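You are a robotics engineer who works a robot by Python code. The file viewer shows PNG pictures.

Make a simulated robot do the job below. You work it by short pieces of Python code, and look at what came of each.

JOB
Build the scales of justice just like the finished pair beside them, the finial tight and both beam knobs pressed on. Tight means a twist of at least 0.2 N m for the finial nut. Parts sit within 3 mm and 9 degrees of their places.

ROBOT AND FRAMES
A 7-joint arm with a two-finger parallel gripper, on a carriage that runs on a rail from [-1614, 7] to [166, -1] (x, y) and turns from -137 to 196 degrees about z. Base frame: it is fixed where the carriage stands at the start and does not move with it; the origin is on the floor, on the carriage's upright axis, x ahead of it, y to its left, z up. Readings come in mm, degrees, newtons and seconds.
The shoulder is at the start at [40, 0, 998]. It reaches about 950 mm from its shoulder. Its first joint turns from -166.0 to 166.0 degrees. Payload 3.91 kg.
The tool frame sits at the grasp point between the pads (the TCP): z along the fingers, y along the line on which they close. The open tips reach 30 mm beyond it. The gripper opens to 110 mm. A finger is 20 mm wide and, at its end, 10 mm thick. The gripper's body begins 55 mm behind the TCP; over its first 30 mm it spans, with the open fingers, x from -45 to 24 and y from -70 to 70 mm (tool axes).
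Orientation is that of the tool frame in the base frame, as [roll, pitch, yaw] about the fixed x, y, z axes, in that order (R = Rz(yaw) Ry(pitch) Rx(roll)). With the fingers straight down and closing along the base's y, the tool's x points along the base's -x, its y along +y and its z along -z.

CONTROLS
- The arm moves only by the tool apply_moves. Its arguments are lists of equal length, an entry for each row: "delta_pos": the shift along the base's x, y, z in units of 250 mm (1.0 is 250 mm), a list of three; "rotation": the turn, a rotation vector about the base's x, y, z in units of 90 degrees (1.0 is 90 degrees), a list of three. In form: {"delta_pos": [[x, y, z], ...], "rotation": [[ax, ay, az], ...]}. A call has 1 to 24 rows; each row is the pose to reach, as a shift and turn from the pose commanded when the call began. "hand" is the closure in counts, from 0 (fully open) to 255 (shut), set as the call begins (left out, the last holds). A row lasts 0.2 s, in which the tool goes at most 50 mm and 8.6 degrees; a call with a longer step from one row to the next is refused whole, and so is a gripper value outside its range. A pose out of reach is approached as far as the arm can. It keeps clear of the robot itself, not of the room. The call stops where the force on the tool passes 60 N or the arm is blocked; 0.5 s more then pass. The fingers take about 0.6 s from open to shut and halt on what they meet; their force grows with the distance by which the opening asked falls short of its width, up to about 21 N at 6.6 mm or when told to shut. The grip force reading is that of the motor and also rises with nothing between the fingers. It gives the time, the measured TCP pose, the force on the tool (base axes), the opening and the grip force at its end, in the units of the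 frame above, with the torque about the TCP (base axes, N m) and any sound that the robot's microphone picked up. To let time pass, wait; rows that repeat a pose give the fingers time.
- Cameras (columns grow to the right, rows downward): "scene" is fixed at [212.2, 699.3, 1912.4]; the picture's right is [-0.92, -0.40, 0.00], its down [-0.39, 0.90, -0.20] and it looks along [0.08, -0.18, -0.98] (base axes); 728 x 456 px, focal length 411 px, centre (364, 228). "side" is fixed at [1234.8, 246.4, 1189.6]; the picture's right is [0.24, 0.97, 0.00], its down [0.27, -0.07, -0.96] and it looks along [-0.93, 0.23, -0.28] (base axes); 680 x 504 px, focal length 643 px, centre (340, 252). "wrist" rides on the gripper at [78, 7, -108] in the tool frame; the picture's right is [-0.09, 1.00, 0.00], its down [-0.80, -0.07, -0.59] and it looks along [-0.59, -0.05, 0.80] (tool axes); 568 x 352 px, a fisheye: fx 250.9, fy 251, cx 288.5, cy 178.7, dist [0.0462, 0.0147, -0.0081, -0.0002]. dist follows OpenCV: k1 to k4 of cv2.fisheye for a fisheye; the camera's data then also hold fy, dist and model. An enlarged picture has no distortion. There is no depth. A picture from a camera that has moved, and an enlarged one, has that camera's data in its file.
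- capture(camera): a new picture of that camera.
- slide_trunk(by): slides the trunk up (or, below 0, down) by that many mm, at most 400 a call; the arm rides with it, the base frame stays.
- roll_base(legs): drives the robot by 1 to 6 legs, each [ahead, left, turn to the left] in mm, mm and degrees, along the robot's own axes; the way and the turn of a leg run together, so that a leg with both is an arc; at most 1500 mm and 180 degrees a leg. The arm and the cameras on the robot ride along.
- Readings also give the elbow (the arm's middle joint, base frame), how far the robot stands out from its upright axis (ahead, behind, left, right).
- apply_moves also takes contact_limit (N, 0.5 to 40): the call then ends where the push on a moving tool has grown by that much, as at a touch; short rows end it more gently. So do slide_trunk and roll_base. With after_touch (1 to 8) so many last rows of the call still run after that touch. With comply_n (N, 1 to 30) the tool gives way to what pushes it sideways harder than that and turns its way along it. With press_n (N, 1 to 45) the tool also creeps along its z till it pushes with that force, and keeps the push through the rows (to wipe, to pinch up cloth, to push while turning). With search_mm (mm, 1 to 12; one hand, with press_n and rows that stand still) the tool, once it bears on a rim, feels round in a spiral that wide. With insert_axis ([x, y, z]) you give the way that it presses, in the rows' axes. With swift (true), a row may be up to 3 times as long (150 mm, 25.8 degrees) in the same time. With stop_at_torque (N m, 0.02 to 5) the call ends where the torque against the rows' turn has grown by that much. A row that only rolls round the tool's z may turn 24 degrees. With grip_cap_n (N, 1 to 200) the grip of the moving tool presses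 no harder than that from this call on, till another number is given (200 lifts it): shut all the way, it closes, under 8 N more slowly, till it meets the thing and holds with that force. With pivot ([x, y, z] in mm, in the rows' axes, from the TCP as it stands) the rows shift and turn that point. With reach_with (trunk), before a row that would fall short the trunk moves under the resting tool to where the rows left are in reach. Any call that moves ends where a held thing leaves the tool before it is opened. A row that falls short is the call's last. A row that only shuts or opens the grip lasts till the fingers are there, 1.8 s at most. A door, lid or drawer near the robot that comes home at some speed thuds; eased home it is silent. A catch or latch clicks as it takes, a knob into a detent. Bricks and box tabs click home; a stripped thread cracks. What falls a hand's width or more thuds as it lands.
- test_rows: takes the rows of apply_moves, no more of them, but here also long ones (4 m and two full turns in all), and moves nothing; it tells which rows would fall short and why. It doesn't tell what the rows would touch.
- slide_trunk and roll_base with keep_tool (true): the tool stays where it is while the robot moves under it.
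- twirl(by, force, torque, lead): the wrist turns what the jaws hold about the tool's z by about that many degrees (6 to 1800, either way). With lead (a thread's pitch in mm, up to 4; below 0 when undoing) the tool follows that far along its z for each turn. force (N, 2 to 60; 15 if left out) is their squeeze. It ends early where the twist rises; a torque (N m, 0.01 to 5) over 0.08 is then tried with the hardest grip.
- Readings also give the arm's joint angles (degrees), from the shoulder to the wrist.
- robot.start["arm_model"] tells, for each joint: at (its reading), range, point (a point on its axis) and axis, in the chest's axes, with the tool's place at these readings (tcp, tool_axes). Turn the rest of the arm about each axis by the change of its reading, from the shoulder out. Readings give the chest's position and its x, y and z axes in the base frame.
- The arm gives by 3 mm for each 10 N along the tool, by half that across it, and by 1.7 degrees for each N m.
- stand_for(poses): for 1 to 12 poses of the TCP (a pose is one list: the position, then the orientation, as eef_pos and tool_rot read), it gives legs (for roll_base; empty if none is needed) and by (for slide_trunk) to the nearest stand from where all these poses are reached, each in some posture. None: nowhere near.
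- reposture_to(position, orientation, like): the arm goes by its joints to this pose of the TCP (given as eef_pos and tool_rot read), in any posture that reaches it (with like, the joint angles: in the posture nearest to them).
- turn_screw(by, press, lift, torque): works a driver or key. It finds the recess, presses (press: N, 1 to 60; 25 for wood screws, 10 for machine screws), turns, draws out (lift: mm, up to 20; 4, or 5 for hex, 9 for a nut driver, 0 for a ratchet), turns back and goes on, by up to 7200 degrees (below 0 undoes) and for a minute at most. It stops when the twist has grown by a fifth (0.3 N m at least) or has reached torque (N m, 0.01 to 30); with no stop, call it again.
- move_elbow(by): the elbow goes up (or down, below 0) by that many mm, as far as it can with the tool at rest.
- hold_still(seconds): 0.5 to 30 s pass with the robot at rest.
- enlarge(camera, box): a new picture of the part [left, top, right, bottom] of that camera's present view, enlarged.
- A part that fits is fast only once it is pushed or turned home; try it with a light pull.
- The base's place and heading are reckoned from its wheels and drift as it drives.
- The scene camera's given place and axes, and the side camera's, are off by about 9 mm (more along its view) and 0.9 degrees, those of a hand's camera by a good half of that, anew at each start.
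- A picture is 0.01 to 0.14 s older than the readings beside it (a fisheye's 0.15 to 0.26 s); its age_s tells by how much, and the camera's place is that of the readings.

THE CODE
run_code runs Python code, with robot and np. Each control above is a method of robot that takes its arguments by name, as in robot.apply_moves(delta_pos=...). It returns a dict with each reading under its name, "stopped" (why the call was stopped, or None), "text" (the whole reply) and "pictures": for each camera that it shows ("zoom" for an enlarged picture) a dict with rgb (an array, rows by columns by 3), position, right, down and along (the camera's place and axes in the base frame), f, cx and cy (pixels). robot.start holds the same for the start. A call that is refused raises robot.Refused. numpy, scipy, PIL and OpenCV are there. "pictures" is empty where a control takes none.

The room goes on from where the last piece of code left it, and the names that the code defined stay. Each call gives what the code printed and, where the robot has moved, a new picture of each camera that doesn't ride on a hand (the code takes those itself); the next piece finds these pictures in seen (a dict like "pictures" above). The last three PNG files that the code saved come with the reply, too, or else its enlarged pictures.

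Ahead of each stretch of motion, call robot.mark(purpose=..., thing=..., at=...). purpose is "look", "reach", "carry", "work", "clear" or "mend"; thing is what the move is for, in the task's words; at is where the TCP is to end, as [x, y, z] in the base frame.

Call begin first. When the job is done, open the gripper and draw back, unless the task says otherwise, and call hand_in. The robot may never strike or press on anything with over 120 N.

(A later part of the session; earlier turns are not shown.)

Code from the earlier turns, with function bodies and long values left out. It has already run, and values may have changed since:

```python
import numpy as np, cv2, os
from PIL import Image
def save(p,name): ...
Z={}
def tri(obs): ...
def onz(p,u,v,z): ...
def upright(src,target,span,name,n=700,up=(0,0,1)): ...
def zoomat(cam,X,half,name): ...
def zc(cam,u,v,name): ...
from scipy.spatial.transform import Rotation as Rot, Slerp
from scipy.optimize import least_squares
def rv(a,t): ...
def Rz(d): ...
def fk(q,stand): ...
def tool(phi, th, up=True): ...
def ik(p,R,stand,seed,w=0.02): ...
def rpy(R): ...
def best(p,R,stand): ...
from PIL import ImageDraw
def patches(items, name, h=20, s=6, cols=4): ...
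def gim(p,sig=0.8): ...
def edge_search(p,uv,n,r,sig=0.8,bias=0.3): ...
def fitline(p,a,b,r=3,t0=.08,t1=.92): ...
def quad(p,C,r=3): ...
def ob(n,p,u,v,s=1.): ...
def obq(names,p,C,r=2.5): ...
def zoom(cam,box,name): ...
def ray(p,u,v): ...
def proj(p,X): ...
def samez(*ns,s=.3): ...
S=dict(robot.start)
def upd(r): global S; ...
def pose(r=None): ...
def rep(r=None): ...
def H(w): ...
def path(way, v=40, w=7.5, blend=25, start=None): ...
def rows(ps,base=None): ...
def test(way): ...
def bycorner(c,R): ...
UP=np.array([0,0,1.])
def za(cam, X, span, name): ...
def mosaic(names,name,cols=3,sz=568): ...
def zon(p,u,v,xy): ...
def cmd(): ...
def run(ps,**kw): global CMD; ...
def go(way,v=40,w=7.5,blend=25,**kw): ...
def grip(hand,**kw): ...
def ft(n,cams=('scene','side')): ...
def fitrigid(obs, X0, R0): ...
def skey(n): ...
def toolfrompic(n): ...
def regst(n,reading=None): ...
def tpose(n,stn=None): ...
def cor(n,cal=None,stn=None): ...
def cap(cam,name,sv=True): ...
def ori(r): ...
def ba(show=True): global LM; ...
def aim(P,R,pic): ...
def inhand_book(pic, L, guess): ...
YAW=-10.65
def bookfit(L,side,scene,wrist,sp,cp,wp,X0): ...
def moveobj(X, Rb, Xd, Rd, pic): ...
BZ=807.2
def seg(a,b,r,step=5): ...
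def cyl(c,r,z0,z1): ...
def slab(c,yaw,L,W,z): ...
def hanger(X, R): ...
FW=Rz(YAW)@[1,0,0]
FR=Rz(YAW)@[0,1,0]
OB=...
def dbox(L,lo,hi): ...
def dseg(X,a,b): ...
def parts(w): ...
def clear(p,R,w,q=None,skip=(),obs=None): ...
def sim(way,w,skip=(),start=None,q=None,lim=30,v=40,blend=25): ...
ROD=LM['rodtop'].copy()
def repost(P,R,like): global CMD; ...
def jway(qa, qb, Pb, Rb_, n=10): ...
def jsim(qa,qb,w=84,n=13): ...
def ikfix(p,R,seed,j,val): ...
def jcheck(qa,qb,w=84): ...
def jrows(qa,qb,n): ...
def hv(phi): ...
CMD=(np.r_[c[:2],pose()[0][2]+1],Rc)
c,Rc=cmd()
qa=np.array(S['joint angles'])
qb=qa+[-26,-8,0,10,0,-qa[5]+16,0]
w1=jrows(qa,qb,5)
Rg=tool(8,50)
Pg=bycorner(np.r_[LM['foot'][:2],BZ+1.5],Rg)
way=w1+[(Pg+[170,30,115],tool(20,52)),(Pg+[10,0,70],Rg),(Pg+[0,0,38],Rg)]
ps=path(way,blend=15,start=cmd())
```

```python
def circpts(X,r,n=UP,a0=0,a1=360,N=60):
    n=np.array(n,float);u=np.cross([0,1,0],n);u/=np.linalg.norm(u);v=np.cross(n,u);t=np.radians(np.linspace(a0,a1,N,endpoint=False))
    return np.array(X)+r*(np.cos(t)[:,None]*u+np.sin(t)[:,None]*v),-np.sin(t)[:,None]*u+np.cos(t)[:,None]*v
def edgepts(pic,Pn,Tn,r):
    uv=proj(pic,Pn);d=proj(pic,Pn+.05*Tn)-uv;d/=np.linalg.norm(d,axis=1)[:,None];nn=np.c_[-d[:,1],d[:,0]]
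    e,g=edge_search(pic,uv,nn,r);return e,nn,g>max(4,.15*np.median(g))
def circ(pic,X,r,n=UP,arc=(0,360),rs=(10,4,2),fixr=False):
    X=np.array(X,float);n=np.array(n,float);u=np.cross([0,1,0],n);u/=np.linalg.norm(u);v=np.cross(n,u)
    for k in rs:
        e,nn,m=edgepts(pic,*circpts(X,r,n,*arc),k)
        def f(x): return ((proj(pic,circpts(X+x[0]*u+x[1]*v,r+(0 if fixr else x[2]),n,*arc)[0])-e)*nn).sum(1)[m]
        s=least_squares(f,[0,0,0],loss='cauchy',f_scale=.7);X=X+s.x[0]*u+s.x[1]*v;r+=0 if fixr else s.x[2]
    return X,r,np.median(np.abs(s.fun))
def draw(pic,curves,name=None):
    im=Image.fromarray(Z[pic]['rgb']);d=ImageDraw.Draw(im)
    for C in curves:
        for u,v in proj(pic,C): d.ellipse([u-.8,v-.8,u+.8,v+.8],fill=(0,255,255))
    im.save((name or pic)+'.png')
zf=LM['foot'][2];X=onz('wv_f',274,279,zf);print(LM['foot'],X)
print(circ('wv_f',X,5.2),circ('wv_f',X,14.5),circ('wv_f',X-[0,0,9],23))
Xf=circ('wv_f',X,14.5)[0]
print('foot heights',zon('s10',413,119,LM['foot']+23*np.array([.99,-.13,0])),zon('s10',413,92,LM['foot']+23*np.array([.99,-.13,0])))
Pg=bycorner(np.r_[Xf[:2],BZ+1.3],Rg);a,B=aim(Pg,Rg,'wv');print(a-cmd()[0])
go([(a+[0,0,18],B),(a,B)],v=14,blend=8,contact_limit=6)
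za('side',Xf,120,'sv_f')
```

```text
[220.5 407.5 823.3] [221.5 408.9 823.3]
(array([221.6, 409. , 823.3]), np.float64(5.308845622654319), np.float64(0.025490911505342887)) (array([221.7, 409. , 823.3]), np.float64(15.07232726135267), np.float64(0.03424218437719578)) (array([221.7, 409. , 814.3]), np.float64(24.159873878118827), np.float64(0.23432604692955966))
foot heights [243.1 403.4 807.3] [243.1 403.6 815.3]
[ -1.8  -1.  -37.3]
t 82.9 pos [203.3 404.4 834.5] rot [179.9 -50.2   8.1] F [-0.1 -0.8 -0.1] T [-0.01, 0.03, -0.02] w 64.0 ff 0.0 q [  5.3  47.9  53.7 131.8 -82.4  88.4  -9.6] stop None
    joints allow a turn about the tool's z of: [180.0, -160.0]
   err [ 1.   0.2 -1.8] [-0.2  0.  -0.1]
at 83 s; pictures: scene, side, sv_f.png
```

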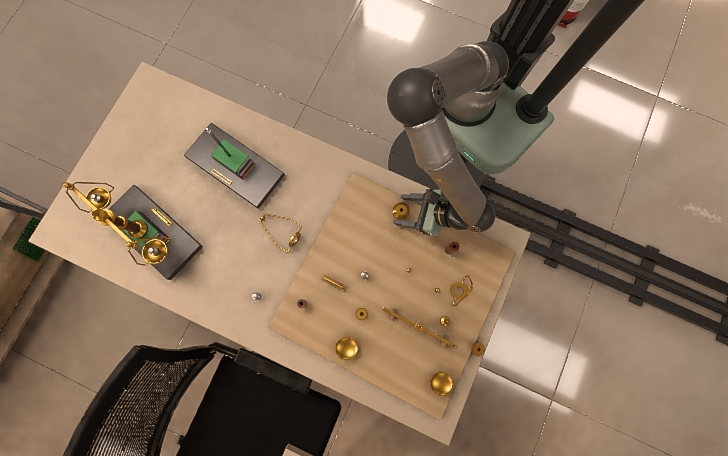

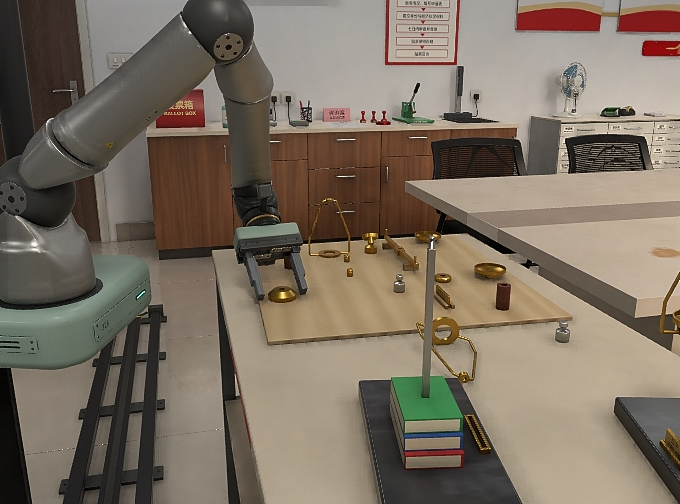

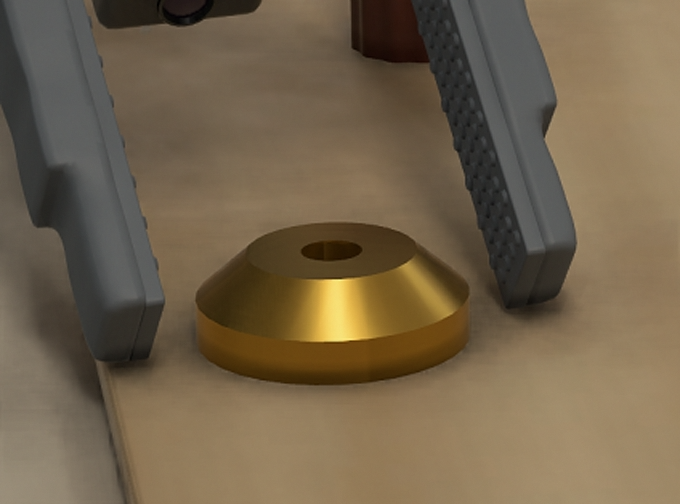

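```python
cap('wrist','ww',False);za('wrist',Xf,100,'ww_f');t,R=tpose('ww');X,r,e=circ('ww_f',Xf,15,rs=(20,8,3));k=t+R@[-10,0,30]
print(X,r,e,'corner rel',Rz(-8)@(k-X))
def tohover(ht,Rt,height,gap,Rd,via,off):
    # ht: top centre of the held part in the tool frame; height of the part; Rd: tool rotation at the rod
    Pp=ROD+[0,0,height+gap]-Rd@ht-off
    return via+[(Pp+[-90,0,22],Rd),(Pp+[-10,0,22],Rd),(Pp+[0,0,14],Rd),(Pp,Rd)],Pp
if np.abs(Rz(-8)@(k-X))[:2].max()<2.5:
    grip(255)
    cap('wrist','wx',False);za('wrist',Xf,100,'wx_f');t,R=tpose('wx');X,r,e=circ('wx_f',X,15,rs=(20,8,3));ht=R.T@(X-t);print(X,r,e,ht)
    c,Rc=cmd();Rp=Rz(-18)@Rc;OB.pop('foot')
    way,Pp=tohover(ht,None,16,5,Rp,[(c+[0,0,45],Rc)],t-c+[1,0,-1])
    robot.mark(purpose='carry',thing='brass foot of the column',at=(Pp-[0,0,172]).tolist())
    go(way,v=40,blend=14)
    cap('wrist','wy',False);za('wrist',ROD+[0,0,15],80,'wy_r');za('side',ROD+[0,0,10],100,'sy_r');za('scene',ROD+[0,0,15],200,'cy_r')
```

```text
[220.4 407.9 823.3] 14.999037725865868 0.12502476827529285 corner rel [ -0.2  -0.8 -15.6]
t 83.8 pos [204.7 403.7 835.4] rot [179.9 -50.    8.2] F [-0.2  1.1  2.7] T [-0.03, -0.01, -0.01] w 47.5 ff 21.4 q [  5.4  47.7  53.8 132.  -82.4  88.2  -9.7] stop None
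    mean force: [0.26, 0.25, 2.41] | joints allow a turn about the tool's z of: [180.0, -160.0]
   err [ 2.4 -0.5 -0.9] [-0.2  0.2  0. ]
[222.1 406.2 823.3] 15.141700118685806 0.018664741425587338 [ 2.2  0.  21.3]
t 87.7 pos [ 682.5  475.4 1068.6] rot [-179.8  -49.9  -10.5] F [-0.2  0.8 -1.3] T [0.0, 0.02, 0.02] w 47.5 ff 20.5 q [ 47.3  41.   50.5  79.9 -83.7  75.9 -80.4] stop None
    joints allow a turn about the tool's z of: [250.0, -90.0]
   err [ 5.2 -1.7 -1.9] [ 0.   0.3 -0.4]
at 88 s; pictures: scene, side, wy_r.png, sy_r.png, cy_r.png
```

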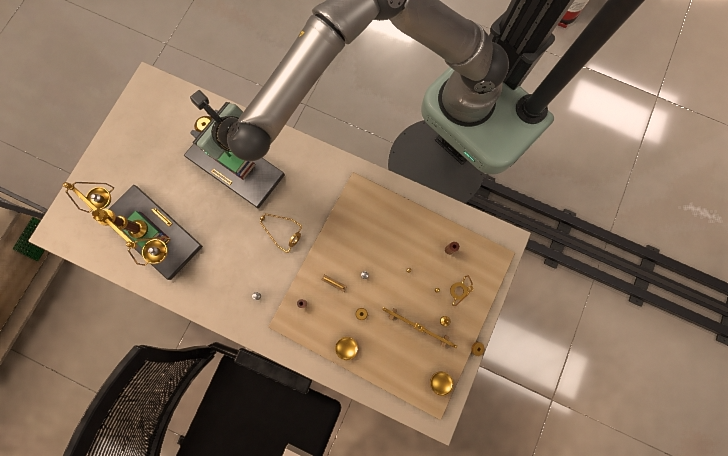

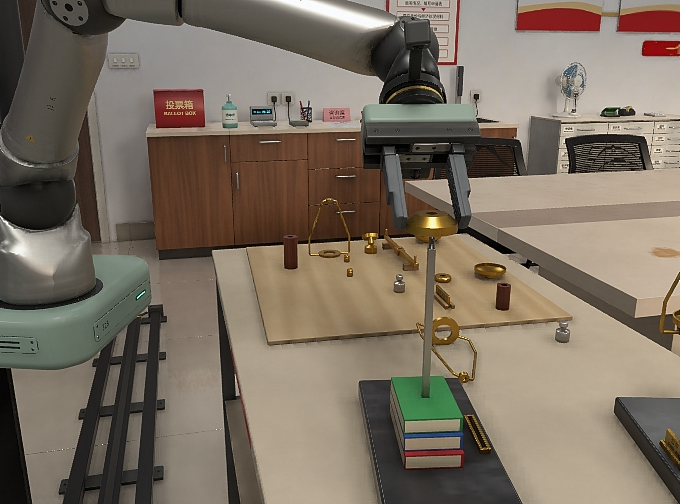

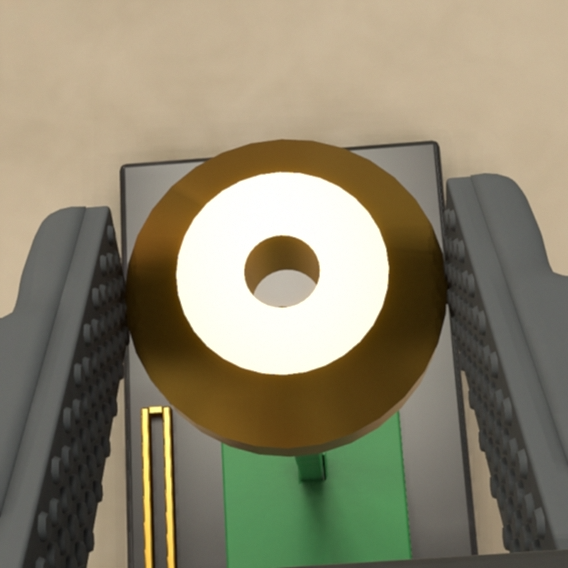

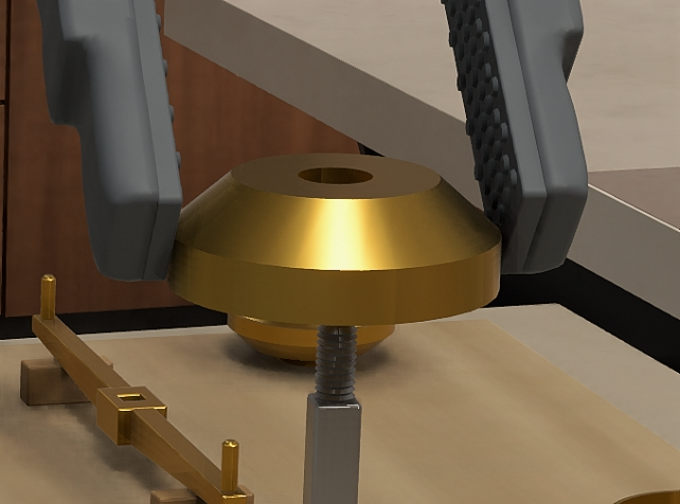

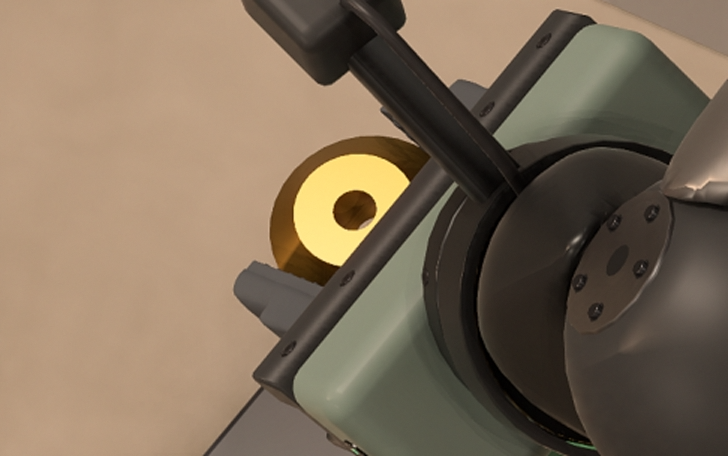

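```python
X,e=tri([('sy_r',335.5,175.5),('cy_r',354.5,210)]);print(X-ROD,e)
c,Rc=cmd();d=ROD+[0,0,16+1.5]-X
go([(c+d,Rc),(c+d+[0,0,-10.5],Rc)],v=5,blend=1,contact_limit=6)
cap('wrist','wz',False);za('wrist',ROD,50,'wz_r');za('side',ROD,100,'sz_r');
```

```text
[ 0.7 -1.5 21.7] [np.float64(0.00115355097950061), np.float64(0.001153550979572504)]
t 89.2 pos [ 678.5  476.9 1053.1] rot [-179.8  -49.9  -10.4] F [-0.2  0.2 -3. ] T [0.03, 0.04, 0.02] w 47.5 ff 21.0 q [ 47.6  42.1  51.2  81.5 -85.3  76.  -78.2] stop None
    joints allow a turn about the tool's z of: [250.0, -90.0]
   err [ 1.9 -1.7 -2.8] [ 0.   0.3 -0.3]
at 89 s; pictures: scene, side, wz_r.png, sz_r.png
```

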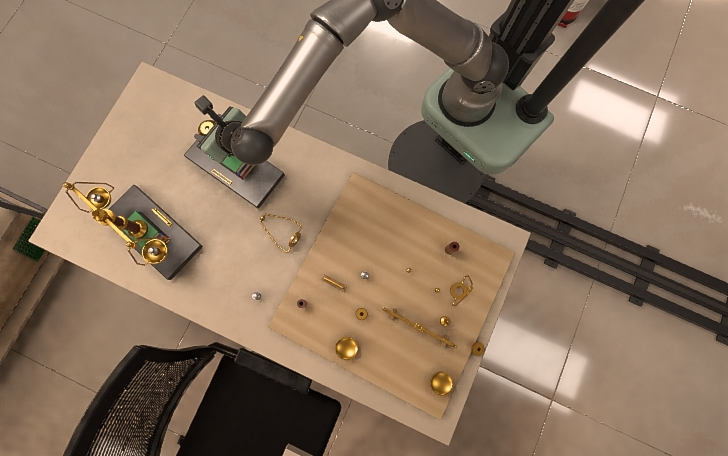

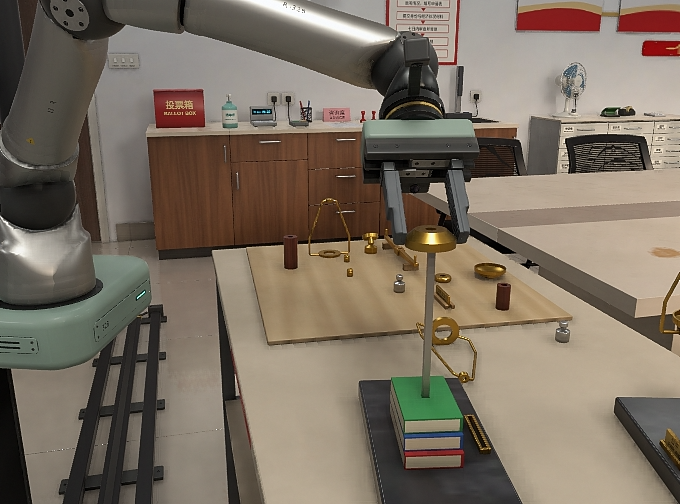

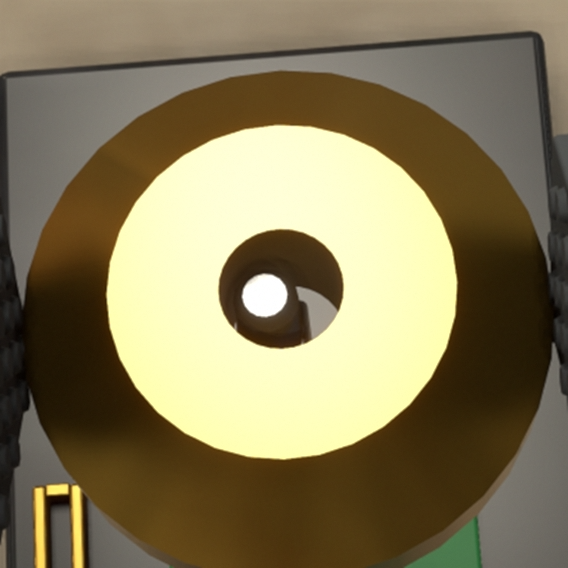

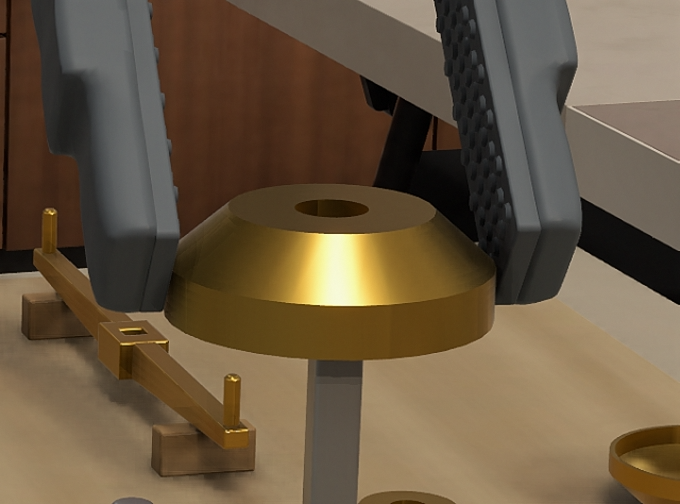

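```python
def offset(wp,tipuv,holeuv,sp,suv):
    z=zon(sp,*suv,ROD)[2]
    for _ in range(3):
        d=onz(wp,*tipuv,ROD[2])-onz(wp,*holeuv,z);z=zon(sp,*suv,ROD-d)[2]
    print('offset',d,'side says',ROD-zon(sp,*suv,ROD-d));return np.r_[d[:2],0],z
d,z=offset('wz_r',(264.5,295),(281,289),'sz_r',(332,208.5))
c,Rc=cmd();d*=.9
go([(c+d+[0,0,-.5],Rc),(c+d+[0,0,-4],Rc),(c+d+[0,0,-26],Rc)],v=5,blend=.5,contact_limit=7)
cap('wrist','wA',False);za('wrist',ROD-[0,0,10],50,'wA_r');za('side',ROD-[0,0,10],100,'sA_r')
```

```text
offset [ 1.9  1.4 -6.2] side says [ 1.7  0.8 -6.2]
t 91.3 pos [ 680.8  477.6 1026.7] rot [-179.8  -49.9  -10.5] F [-0.1 -0.4 -2.2] T [0.0, 0.02, 0.02] w 47.5 ff 21.1 q [ 47.   43.6  49.5  82.9 -86.7  74.5 -75.5] stop None
    joints allow a turn about the tool's z of: [250.0, -90.0]
   err [ 2.5 -2.3 -3.2] [ 0.   0.3 -0.4]
at 91 s; pictures: scene, side, wA_r.png, sA_r.png
```

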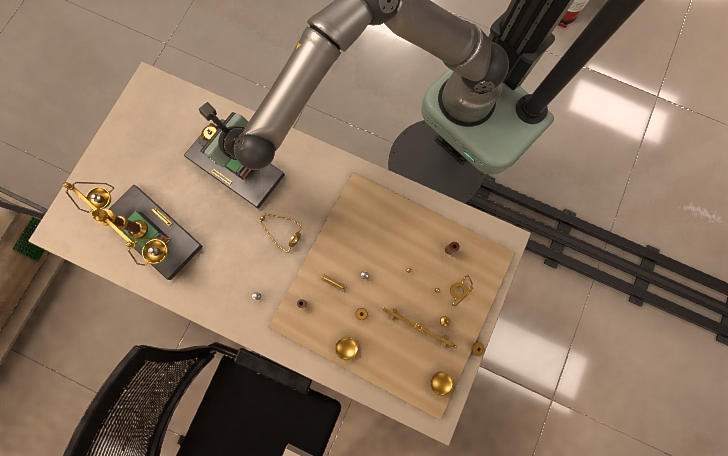

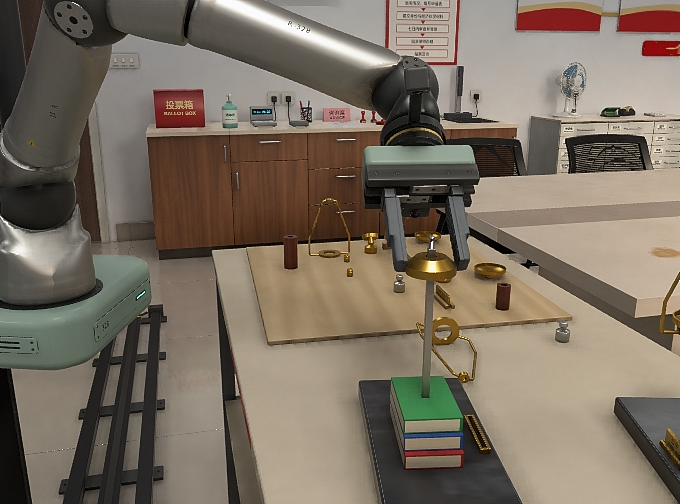

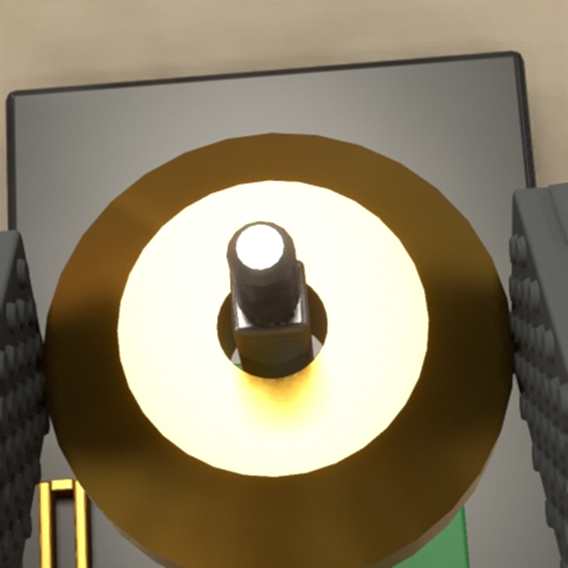

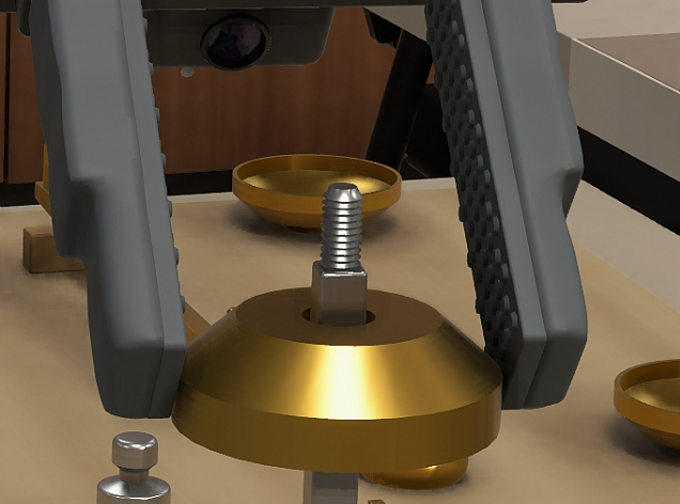

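```python
def slide(dist,d=(0,0,0),lim=5):
    global CMD
    c,Rc=cmd();d=np.array(d,float)
    go([(c+d+[0,0,-8],Rc),(c+d+[0,0,-(dist-7)],Rc)],v=20,blend=3)
    c,Rc=cmd();e=pose()[0]-c
    if abs(S['contact_force'][2])<8:
        go([(c+[0,0,-12],Rc)],v=4,contact_limit=lim)
        if CMD is None: CMD=(np.r_[c[:2],pose()[0][2]-e[2]],Rc)
slide(130,(0,.2,0))
za('side',[699,473,880],130,'sp_r')
OB['foot']=cyl(ROD,24,869,878)
c,Rc=cmd()
Rg=tool(35,50);Pg=bycorner(np.r_[LM['long'][:2],836],Rg)
way=[(c-22*FW+[0,0,20],Rc),(c-100*FW+[0,-5,65],Rc),([300,430,965],tool(12,50)),(Pg+[40,0,75],Rg),(Pg+[0,0,45],Rg)]
q=sim(way+[(Pg,Rg)],56,skip=('long',))
```

```text
t 93.8 pos [680.7 477.2 905. ] rot [-179.8  -49.9  -10.5] F [-0.3 -0.3 -1.7] T [0.01, 0.06, -0.01] w 47.5 ff 20.6 q [ 44.6  52.2  44.1  88.2 -95.5  70.5 -62.3] stop None
    joints allow a turn about the tool's z of: [260.0, -110.0]
   err [ 2.4 -2.9 -1.9] [ 0.   0.3 -0.4]
t 95.4 pos [679.6 479.5 897.8] rot [-179.8  -50.4  -10.2] F [-0.1 -0.1 -0.3] T [-0.05, -0.01, 0.02] w 47.0 ff 20.8 q [ 44.1  52.8  43.3  88.2 -96.1  70.2 -61.4] stop stopped in row 5: the force on the tool changed by as much as was asked; the commanded pose now lies on the row's line, as far along as the tool got
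    joints allow a turn about the tool's z of: [260.0, -110.0] | stopped in row 5: the force on the tool changed by as much as was asked; the commanded pose now lies on the row's line, as far along as the tool got
20 rows; ik err 0.0 margin 15 jump 7 q [-12.8  48.8  58.3 124.7 -86.8  91.1 -21.5] {'rod': (19.8, 'tip+', 0), 'books': (12.7, 'tip+', 0), 'foot': (5.3, 'tip+', 0)}
at 95 s; pictures: scene, side, sp_r.png
```

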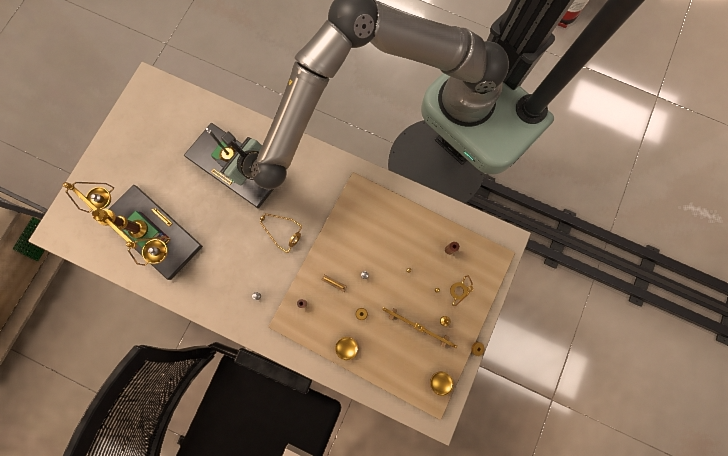

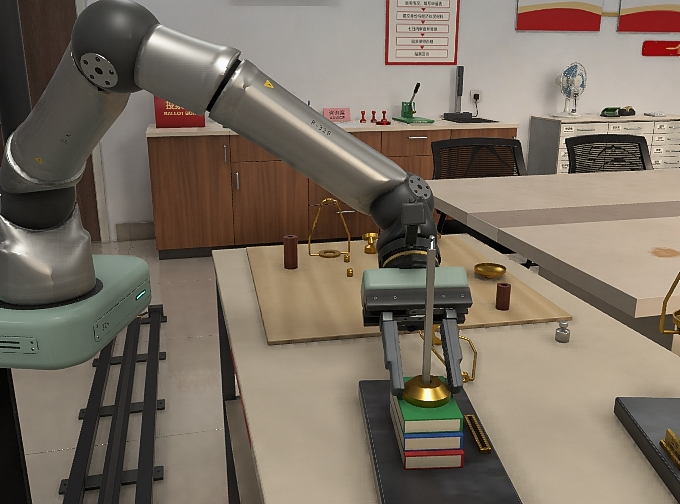

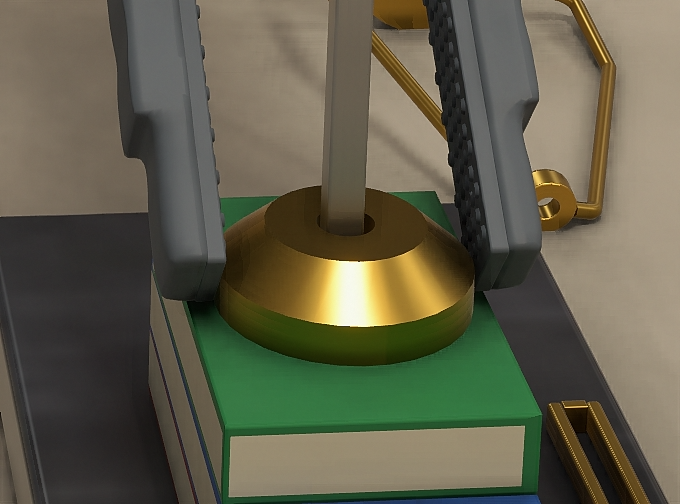

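```python
robot.mark(purpose='clear',thing='brass foot of the column',at=way[1][0].tolist())
grip(H(58))
robot.mark(purpose='reach',thing='long tube of the column',at=Pg.tolist())
go(way,v=42,hand=H(50))
cap('wrist','wB',False);za('wrist',LM['long'],70,'wB_l')
```

```text
t 96.0 pos [679.7 479.6 897.9] rot [179.6 -49.9  -9.9] F [ 0.1 -0.7 -0.3] T [0.0, 0.01, 0.0] w 58.2 ff 0.0 q [ 44.1  52.9  43.4  87.9 -95.6  70.2 -62.1] stop None
    mean force: [-0.09, 0.11, -0.04] | joints allow a turn about the tool's z of: [260.0, -110.0]
   err [ 1.4 -0.5 -1.8] [-0.3  0.4 -0.3]
t 100.0 pos [ 43.2 444.  904.2] rot [179.5 -49.9  35.2] F [ 0.3  0.  -0.2] T [-0.04, -0.01, 0.0] w 49.8 ff 0.1 q [-10.2  43.4  61.8 123.9 -82.6  91.  -26.7] stop None
    joints allow a turn about the tool's z of: [200.0, -140.0]
   err [-0.5  1.5 -3.7] [-0.3 -0.1 -0.2]
at 100 s; pictures: scene, side, wB_l.png
```

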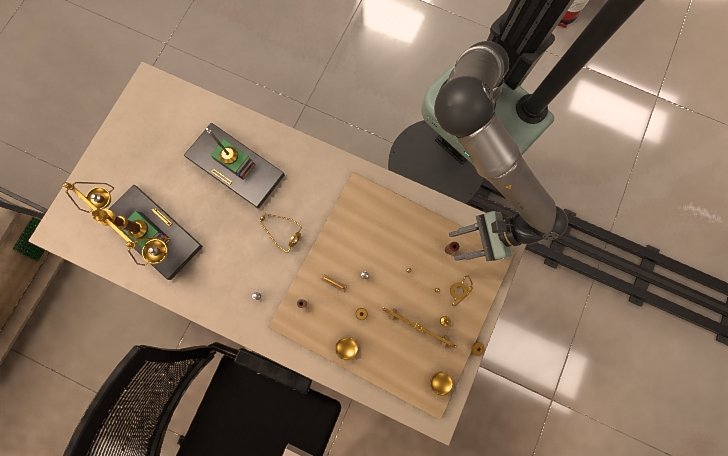

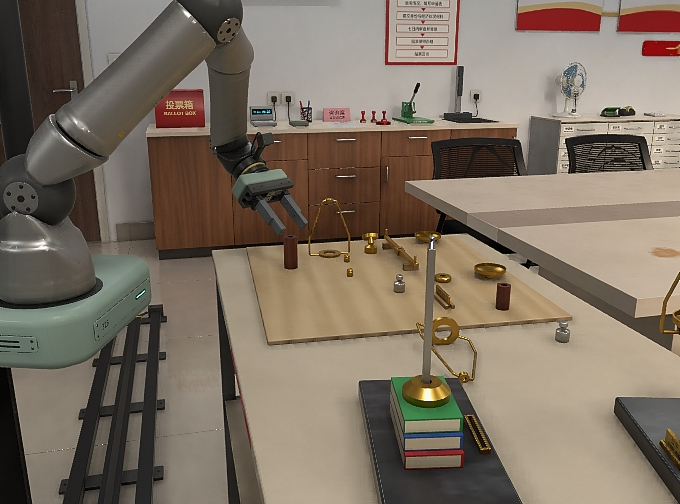

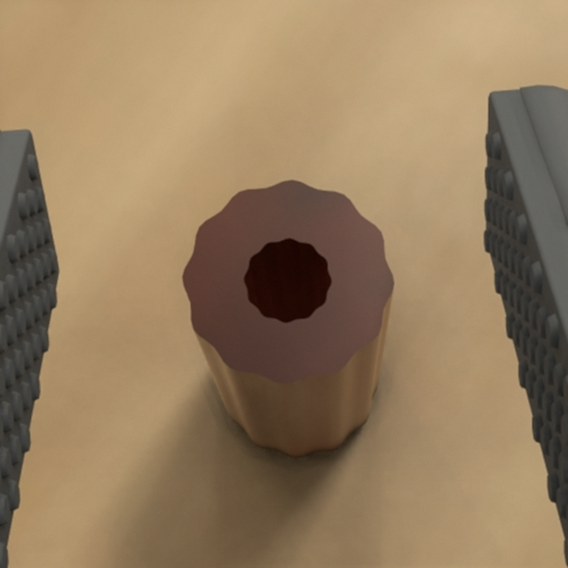

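```python
zl=LM['long'][2];X=onz('wB_l',288,280.5,zl);print(LM['long'],X,zon('s4',456,296,LM['long']+[13,-1,0]))
Pg=bycorner(np.r_[X[:2],836],Rg);a,B=aim(Pg,Rg,'wB');print(a-cmd()[0])
go([(a+[0,0,25],B),(a,B)],v=18,blend=8)
grip(255,grip_cap_n=200)
cap('wrist','wC',False);za('wrist',X,60,'wC_l');za('side',X-[0,0,30],130,'sC_l')
```

```text
[ 57.2 452.  869.5] [ 58.3 451.8 869.5] [ 69.9 449.5 807.7]
[  0.8  -1.9 -41.9]
t 101.2 pos [ 46.7 440.5 862. ] rot [179.7 -49.9  35.2] F [-0.4 -0.3 -0.5] T [-0.02, -0.04, -0.02] w 49.8 ff 0.1 q [-12.5  48.4  58.  125.  -86.6  90.6 -21.6] stop None
    joints allow a turn about the tool's z of: [190.0, -150.0]
   err [ 2.3 -0.2 -4.1] [-0.4 -0.1 -0.2]
t 102.0 pos [ 46.8 440.5 861.7] rot [179.7 -49.9  35.2] F [-0.3  0.7  0.4] T [-0.01, -0.01, -0.01] w 23.4 ff 20.7 q [-12.5  48.4  58.  125.  -86.7  90.6 -21.6] stop None
    mean force: [-0.17, 0.01, -0.29] | joints allow a turn about the tool's z of: [190.0, -150.0]
   err [ 2.4 -0.2 -4.4] [-0.4 -0.1 -0.2]
at 102 s; pictures: scene, side, wC_l.png, sC_l.png
```

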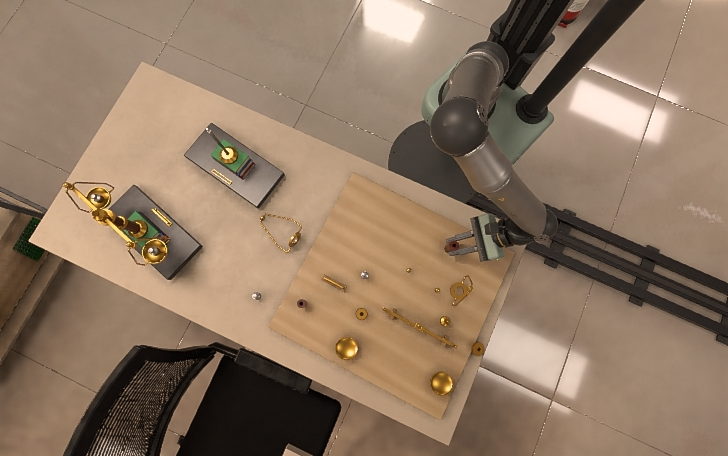

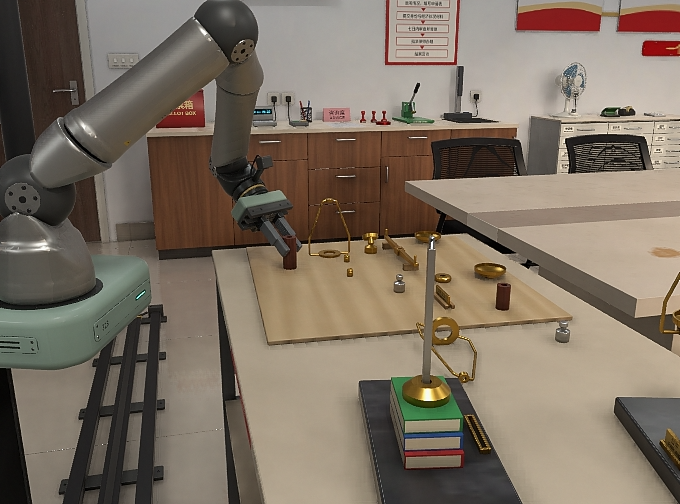

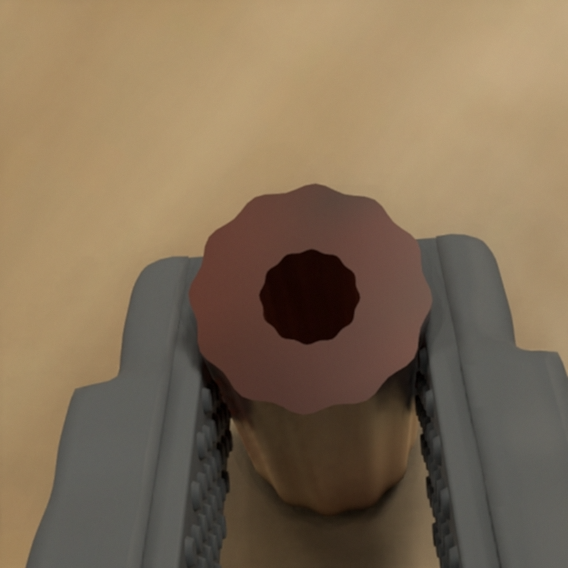

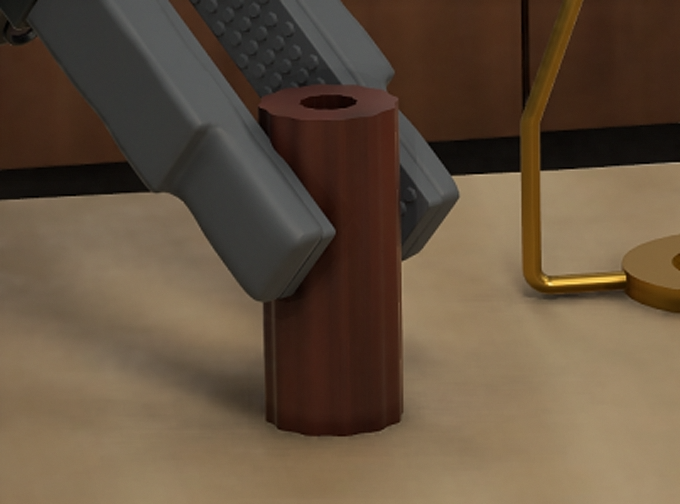

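```python
t,R=tpose('wC');X=onz('wC_l',310,296.5,zl);ht=R.T@(X-t);e=onz('wC_l',190,296,zl)-onz('wC_l',431,297,zl);ph=np.degrees(np.arctan2(e[1],e[0]));print(ht,ph)
turn=YAW-ph+30*np.round((-45-(YAW-ph))/30);print(turn)
OFFROD=np.array([2.0,-1.6,-2.3])
c,Rc=cmd();Rp=Rz(turn)@Rc;OB.pop('long')
way,Pp=tohover(ht,None,62,5,Rp,[(c+[0,0,55],Rc)],OFFROD)
q=sim(way+[(Pp-[0,0,156],Rp)],24,blend=14)
robot.mark(purpose='carry',thing='long tube of the column',at=(Pp-[0,0,156]).tolist())
go(way,v=42,blend=14)
cap('wrist','wD',False);za('wrist',ROD+[0,0,35],80,'wD_r');za('side',ROD+[0,0,25],130,'sD_r');za('scene',ROD+[0,0,35],200,'cD_r')
```

```text
[16.1  0.3  6.8] 119.89622614017678
-40.54622614017677
24 rows; ik err 0.0 margin 18 jump 7 q [ 48.7  48.9  48.6  90.6 -96.2  68.7 -67.3] {'rod': (5.2, 'tip+', 23)}
t 106.5 pos [ 684.7  477.7 1092.4] rot [-179.8  -50.1   -5.7] F [-0.3  0.   0. ] T [-0.01, 0.02, 0.01] w 23.4 ff 21.0 q [ 50.9  40.3  55.5  79.8 -84.9  74.6 -85.6] stop None
    joints allow a turn about the tool's z of: [260.0, -80.0]
at 106 s; pictures: scene, side, wD_r.png, sD_r.png, cD_r.png
```

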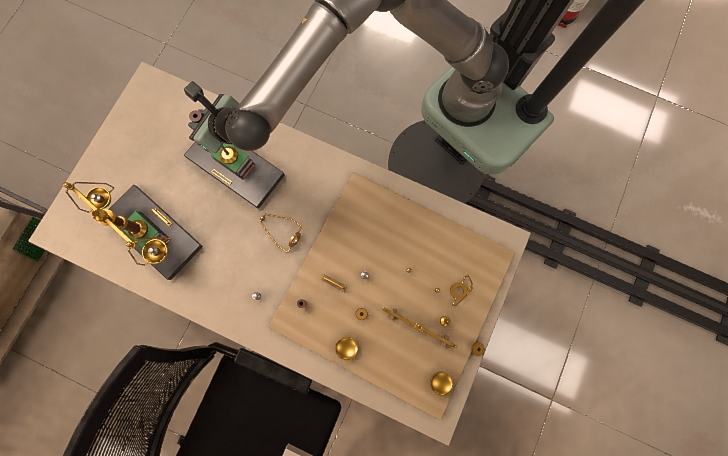

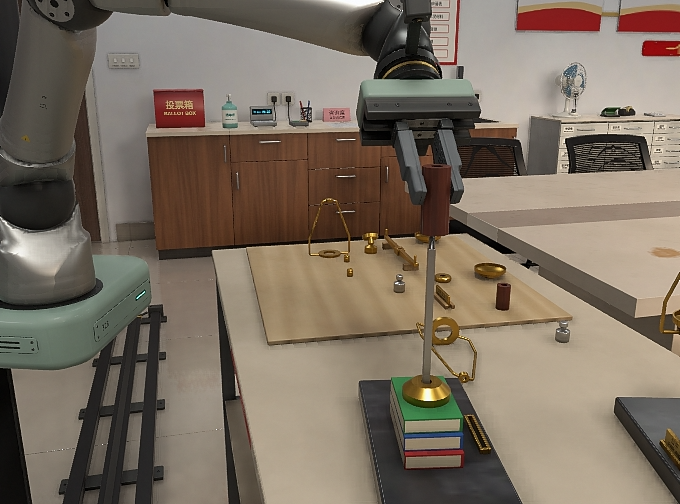

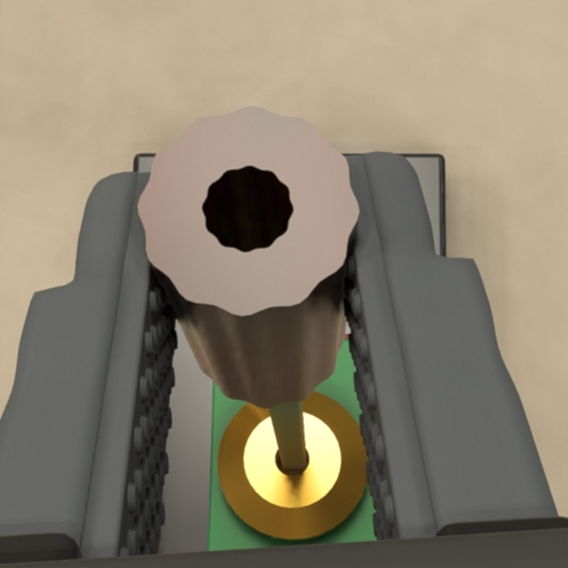

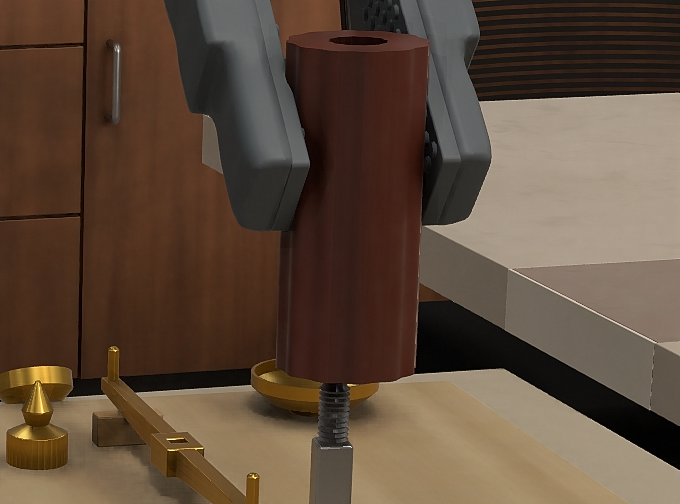

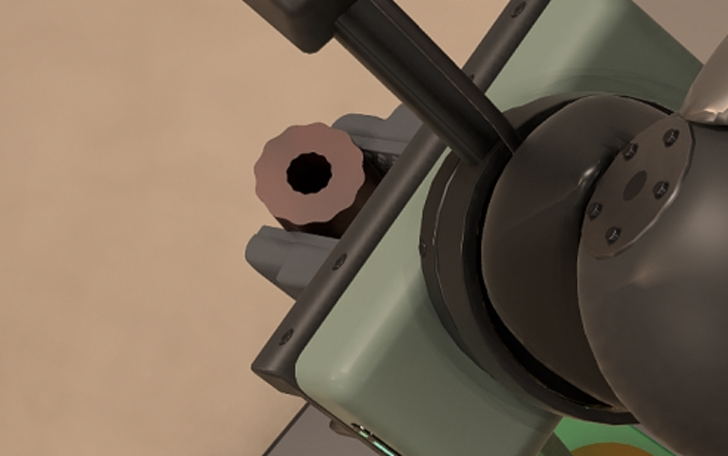

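```python
X,e=tri([('sD_r',358,41),('cD_r',309,173)]);print(X-ROD,e,Pp)
Xw=onz('wD_r',248,209,X[2]);print(Xw-ROD)
Xb_,r,e=circ('wD_r',Xw-[0,0,62],12.7,arc=(115,235),rs=(8,5,4),fixr=True);print(Xb_-Xw,e)
draw('wD_r',[circpts(Xb_,12.7)[0],circpts(Xw,12.7)[0]])
print(zon('sD_r',345.7,366,X)-ROD, proj('sD_r',X-[0,0,62]))
```

```text
[ 1.5  1.1 65.1] [np.float64(0.09441309276504628), np.float64(0.0944130927651753)] [ 680.7  476.9 1096.9]
[ 1.7  2.6 65.1]
[ -0.5   0.4 -62. ] 1.0664873007325022
[1.7 1.4 3.1] [[343.8 365.7]]
at 106 s; pictures: wD_r.png
```

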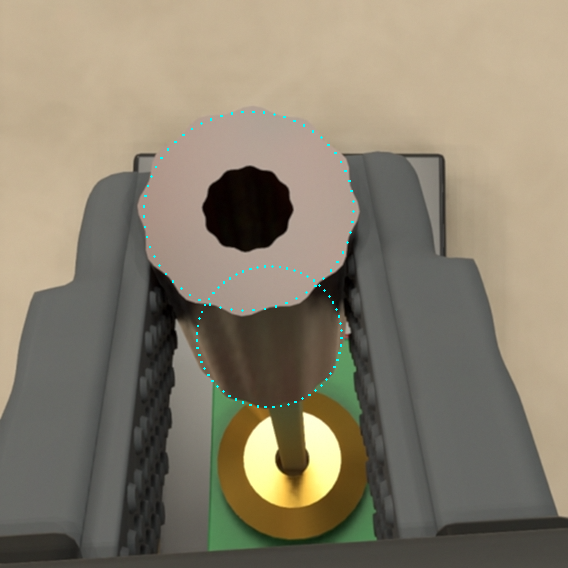

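```python
CMD=(Pp,Rp);c,Rc=cmd();d=np.array([-.6,-.7,-1.5])
def run(ps,**kw):
    global CMD
    k=int(np.ceil(len(ps)/24));n=int(np.ceil(len(ps)/k))
    for i in range(0,len(ps),n):
        upd(robot.apply_moves(**rows(ps[i:i+n],cmd()),**kw));kw.pop('hand',None)
        CMD=ps[i:i+n][-1]
        if S['stopped'] or any(k in kw for k in('press_n','comply_n')) or 'out of reach' in S['text']: CMD=None;break
    rep()
    if CMD is not None: print('   err',pose()[0]-CMD[0],np.degrees(Rot.from_matrix(pose()[1]@CMD[1].T).as_rotvec()))
    return S
go([(c+d,Rc),(c+d+[0,0,-10.5],Rc)],v=5,blend=1,contact_limit=6)
cap('wrist','wE',False);za('wrist',ROD+[0,0,25],80,'wE_r');za('side',ROD+[0,0,15],130,'sE_r');za('scene',ROD+[0,0,25],200,'cE_r')
```

```text
t 107.8 pos [ 683.3  475.4 1080.5] rot [-179.7  -50.    -5.7] F [-0.3  0.3  0. ] T [0.01, 0.0, 0.01] w 23.4 ff 21.2 q [ 51.1  40.4  55.   81.4 -85.3  73.8 -84. ] stop None
    joints allow a turn about the tool's z of: [260.0, -80.0]
   err [ 3.2 -0.8 -4.4] [-0.   0.  -0.1]
at 108 s; pictures: scene, side, wE_r.png, sE_r.png, cE_r.png
```

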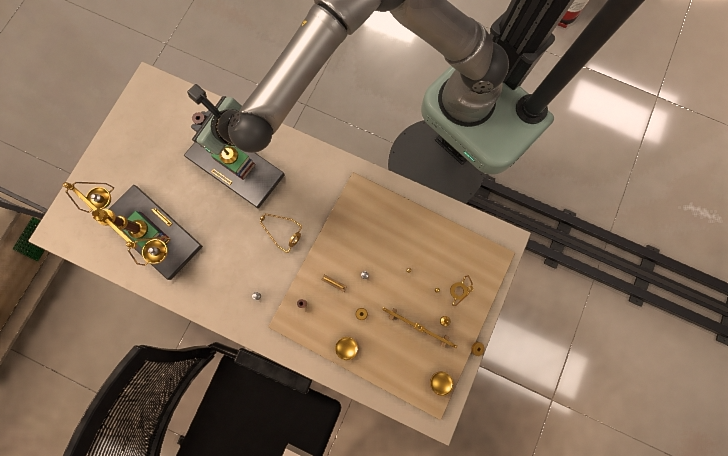

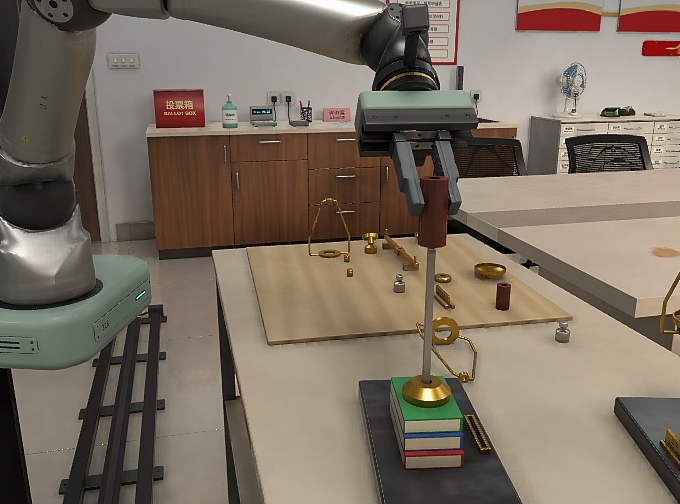

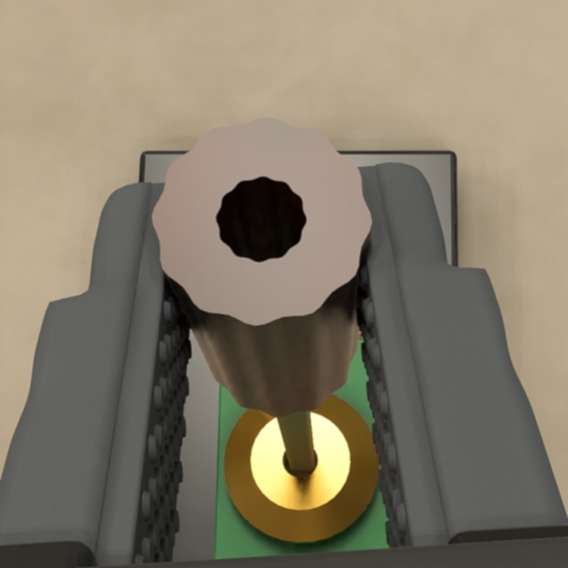

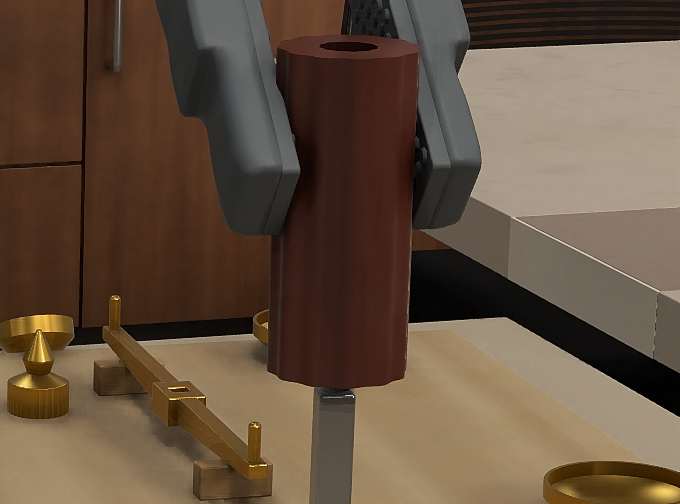

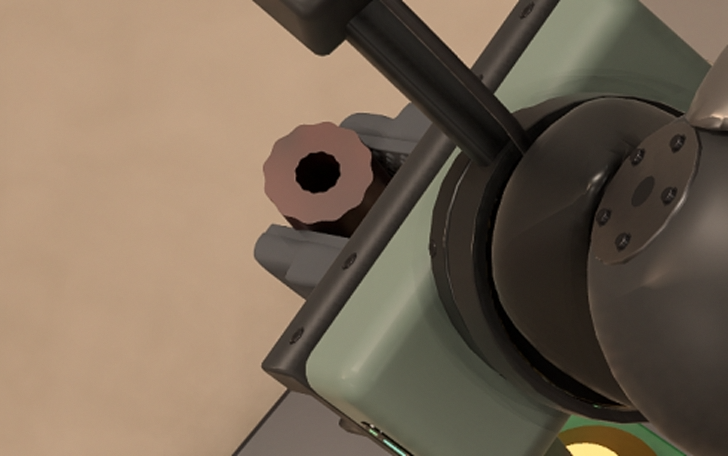

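```python
X,e=tri([('sE_r',348.5,46.5),('cE_r',318,172.5)]);b=zon('sE_r',337,369,X)-ROD;print(X-ROD,b)
c,Rc=cmd();d=-np.r_[b[:2],0]*.9
go([(c+d+[0,0,-.5],Rc),(c+d+[0,0,-4],Rc),(c+d+[0,0,-26],Rc)],v=5,blend=.5,contact_limit=7)
za('side',ROD,130,'sF_r')
```

```text
[ 0.4 -0.3 54.2] [ 0.6  0.1 -7.8]
t 109.1 pos [ 683.7  476.  1076.8] rot [-180.   -50.    -5.5] F [-0.3 -0.2  0.3] T [0.01, 0.05, 0.0] w 23.5 ff 20.6 q [ 50.9  40.5  54.5  81.7 -85.3  73.5 -83.7] stop stopped in row 4: the force on the tool changed by as much as was asked; the commanded pose now lies on the row's line, as far along as the tool got
    joints allow a turn about the tool's z of: [250.0, -80.0] | stopped in row 4: the force on the tool changed by as much as was asked; the commanded pose now lies on the row's line, as far along as the tool got
at 109 s; pictures: scene, side, sF_r.png
```

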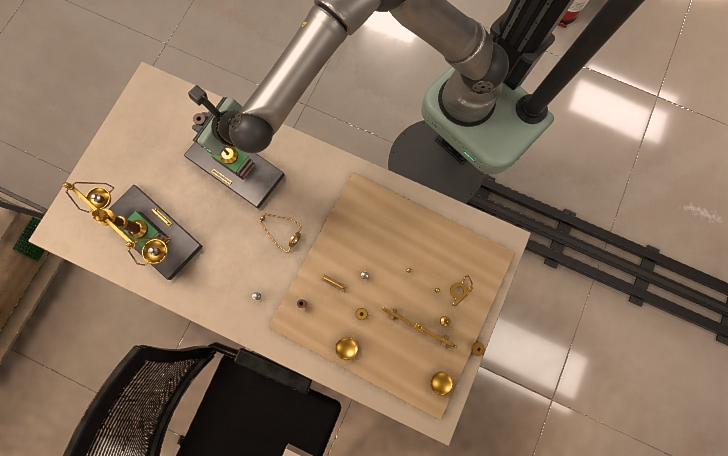

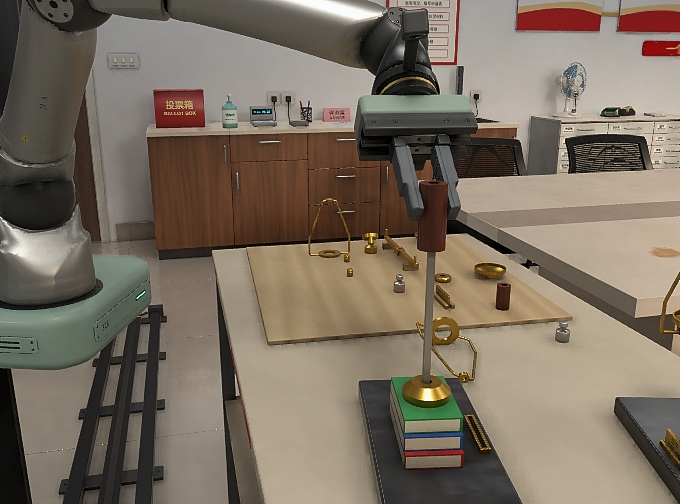

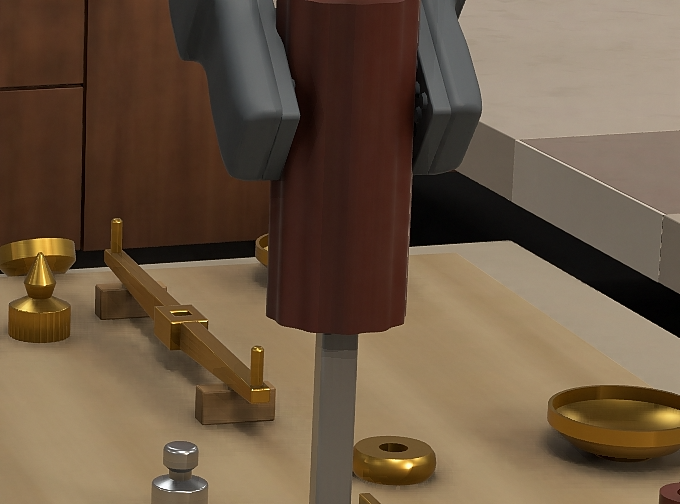

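```python
za('side',ROD+[0,0,15],130,'sF_r');za('scene',ROD+[0,0,25],200,'cF_r');cap('wrist','wF',False);za('wrist',ROD+[0,0,25],80,'wF_r')
```

```text
at 109 s; pictures: sF_r.png, cF_r.png, wF_r.png
```

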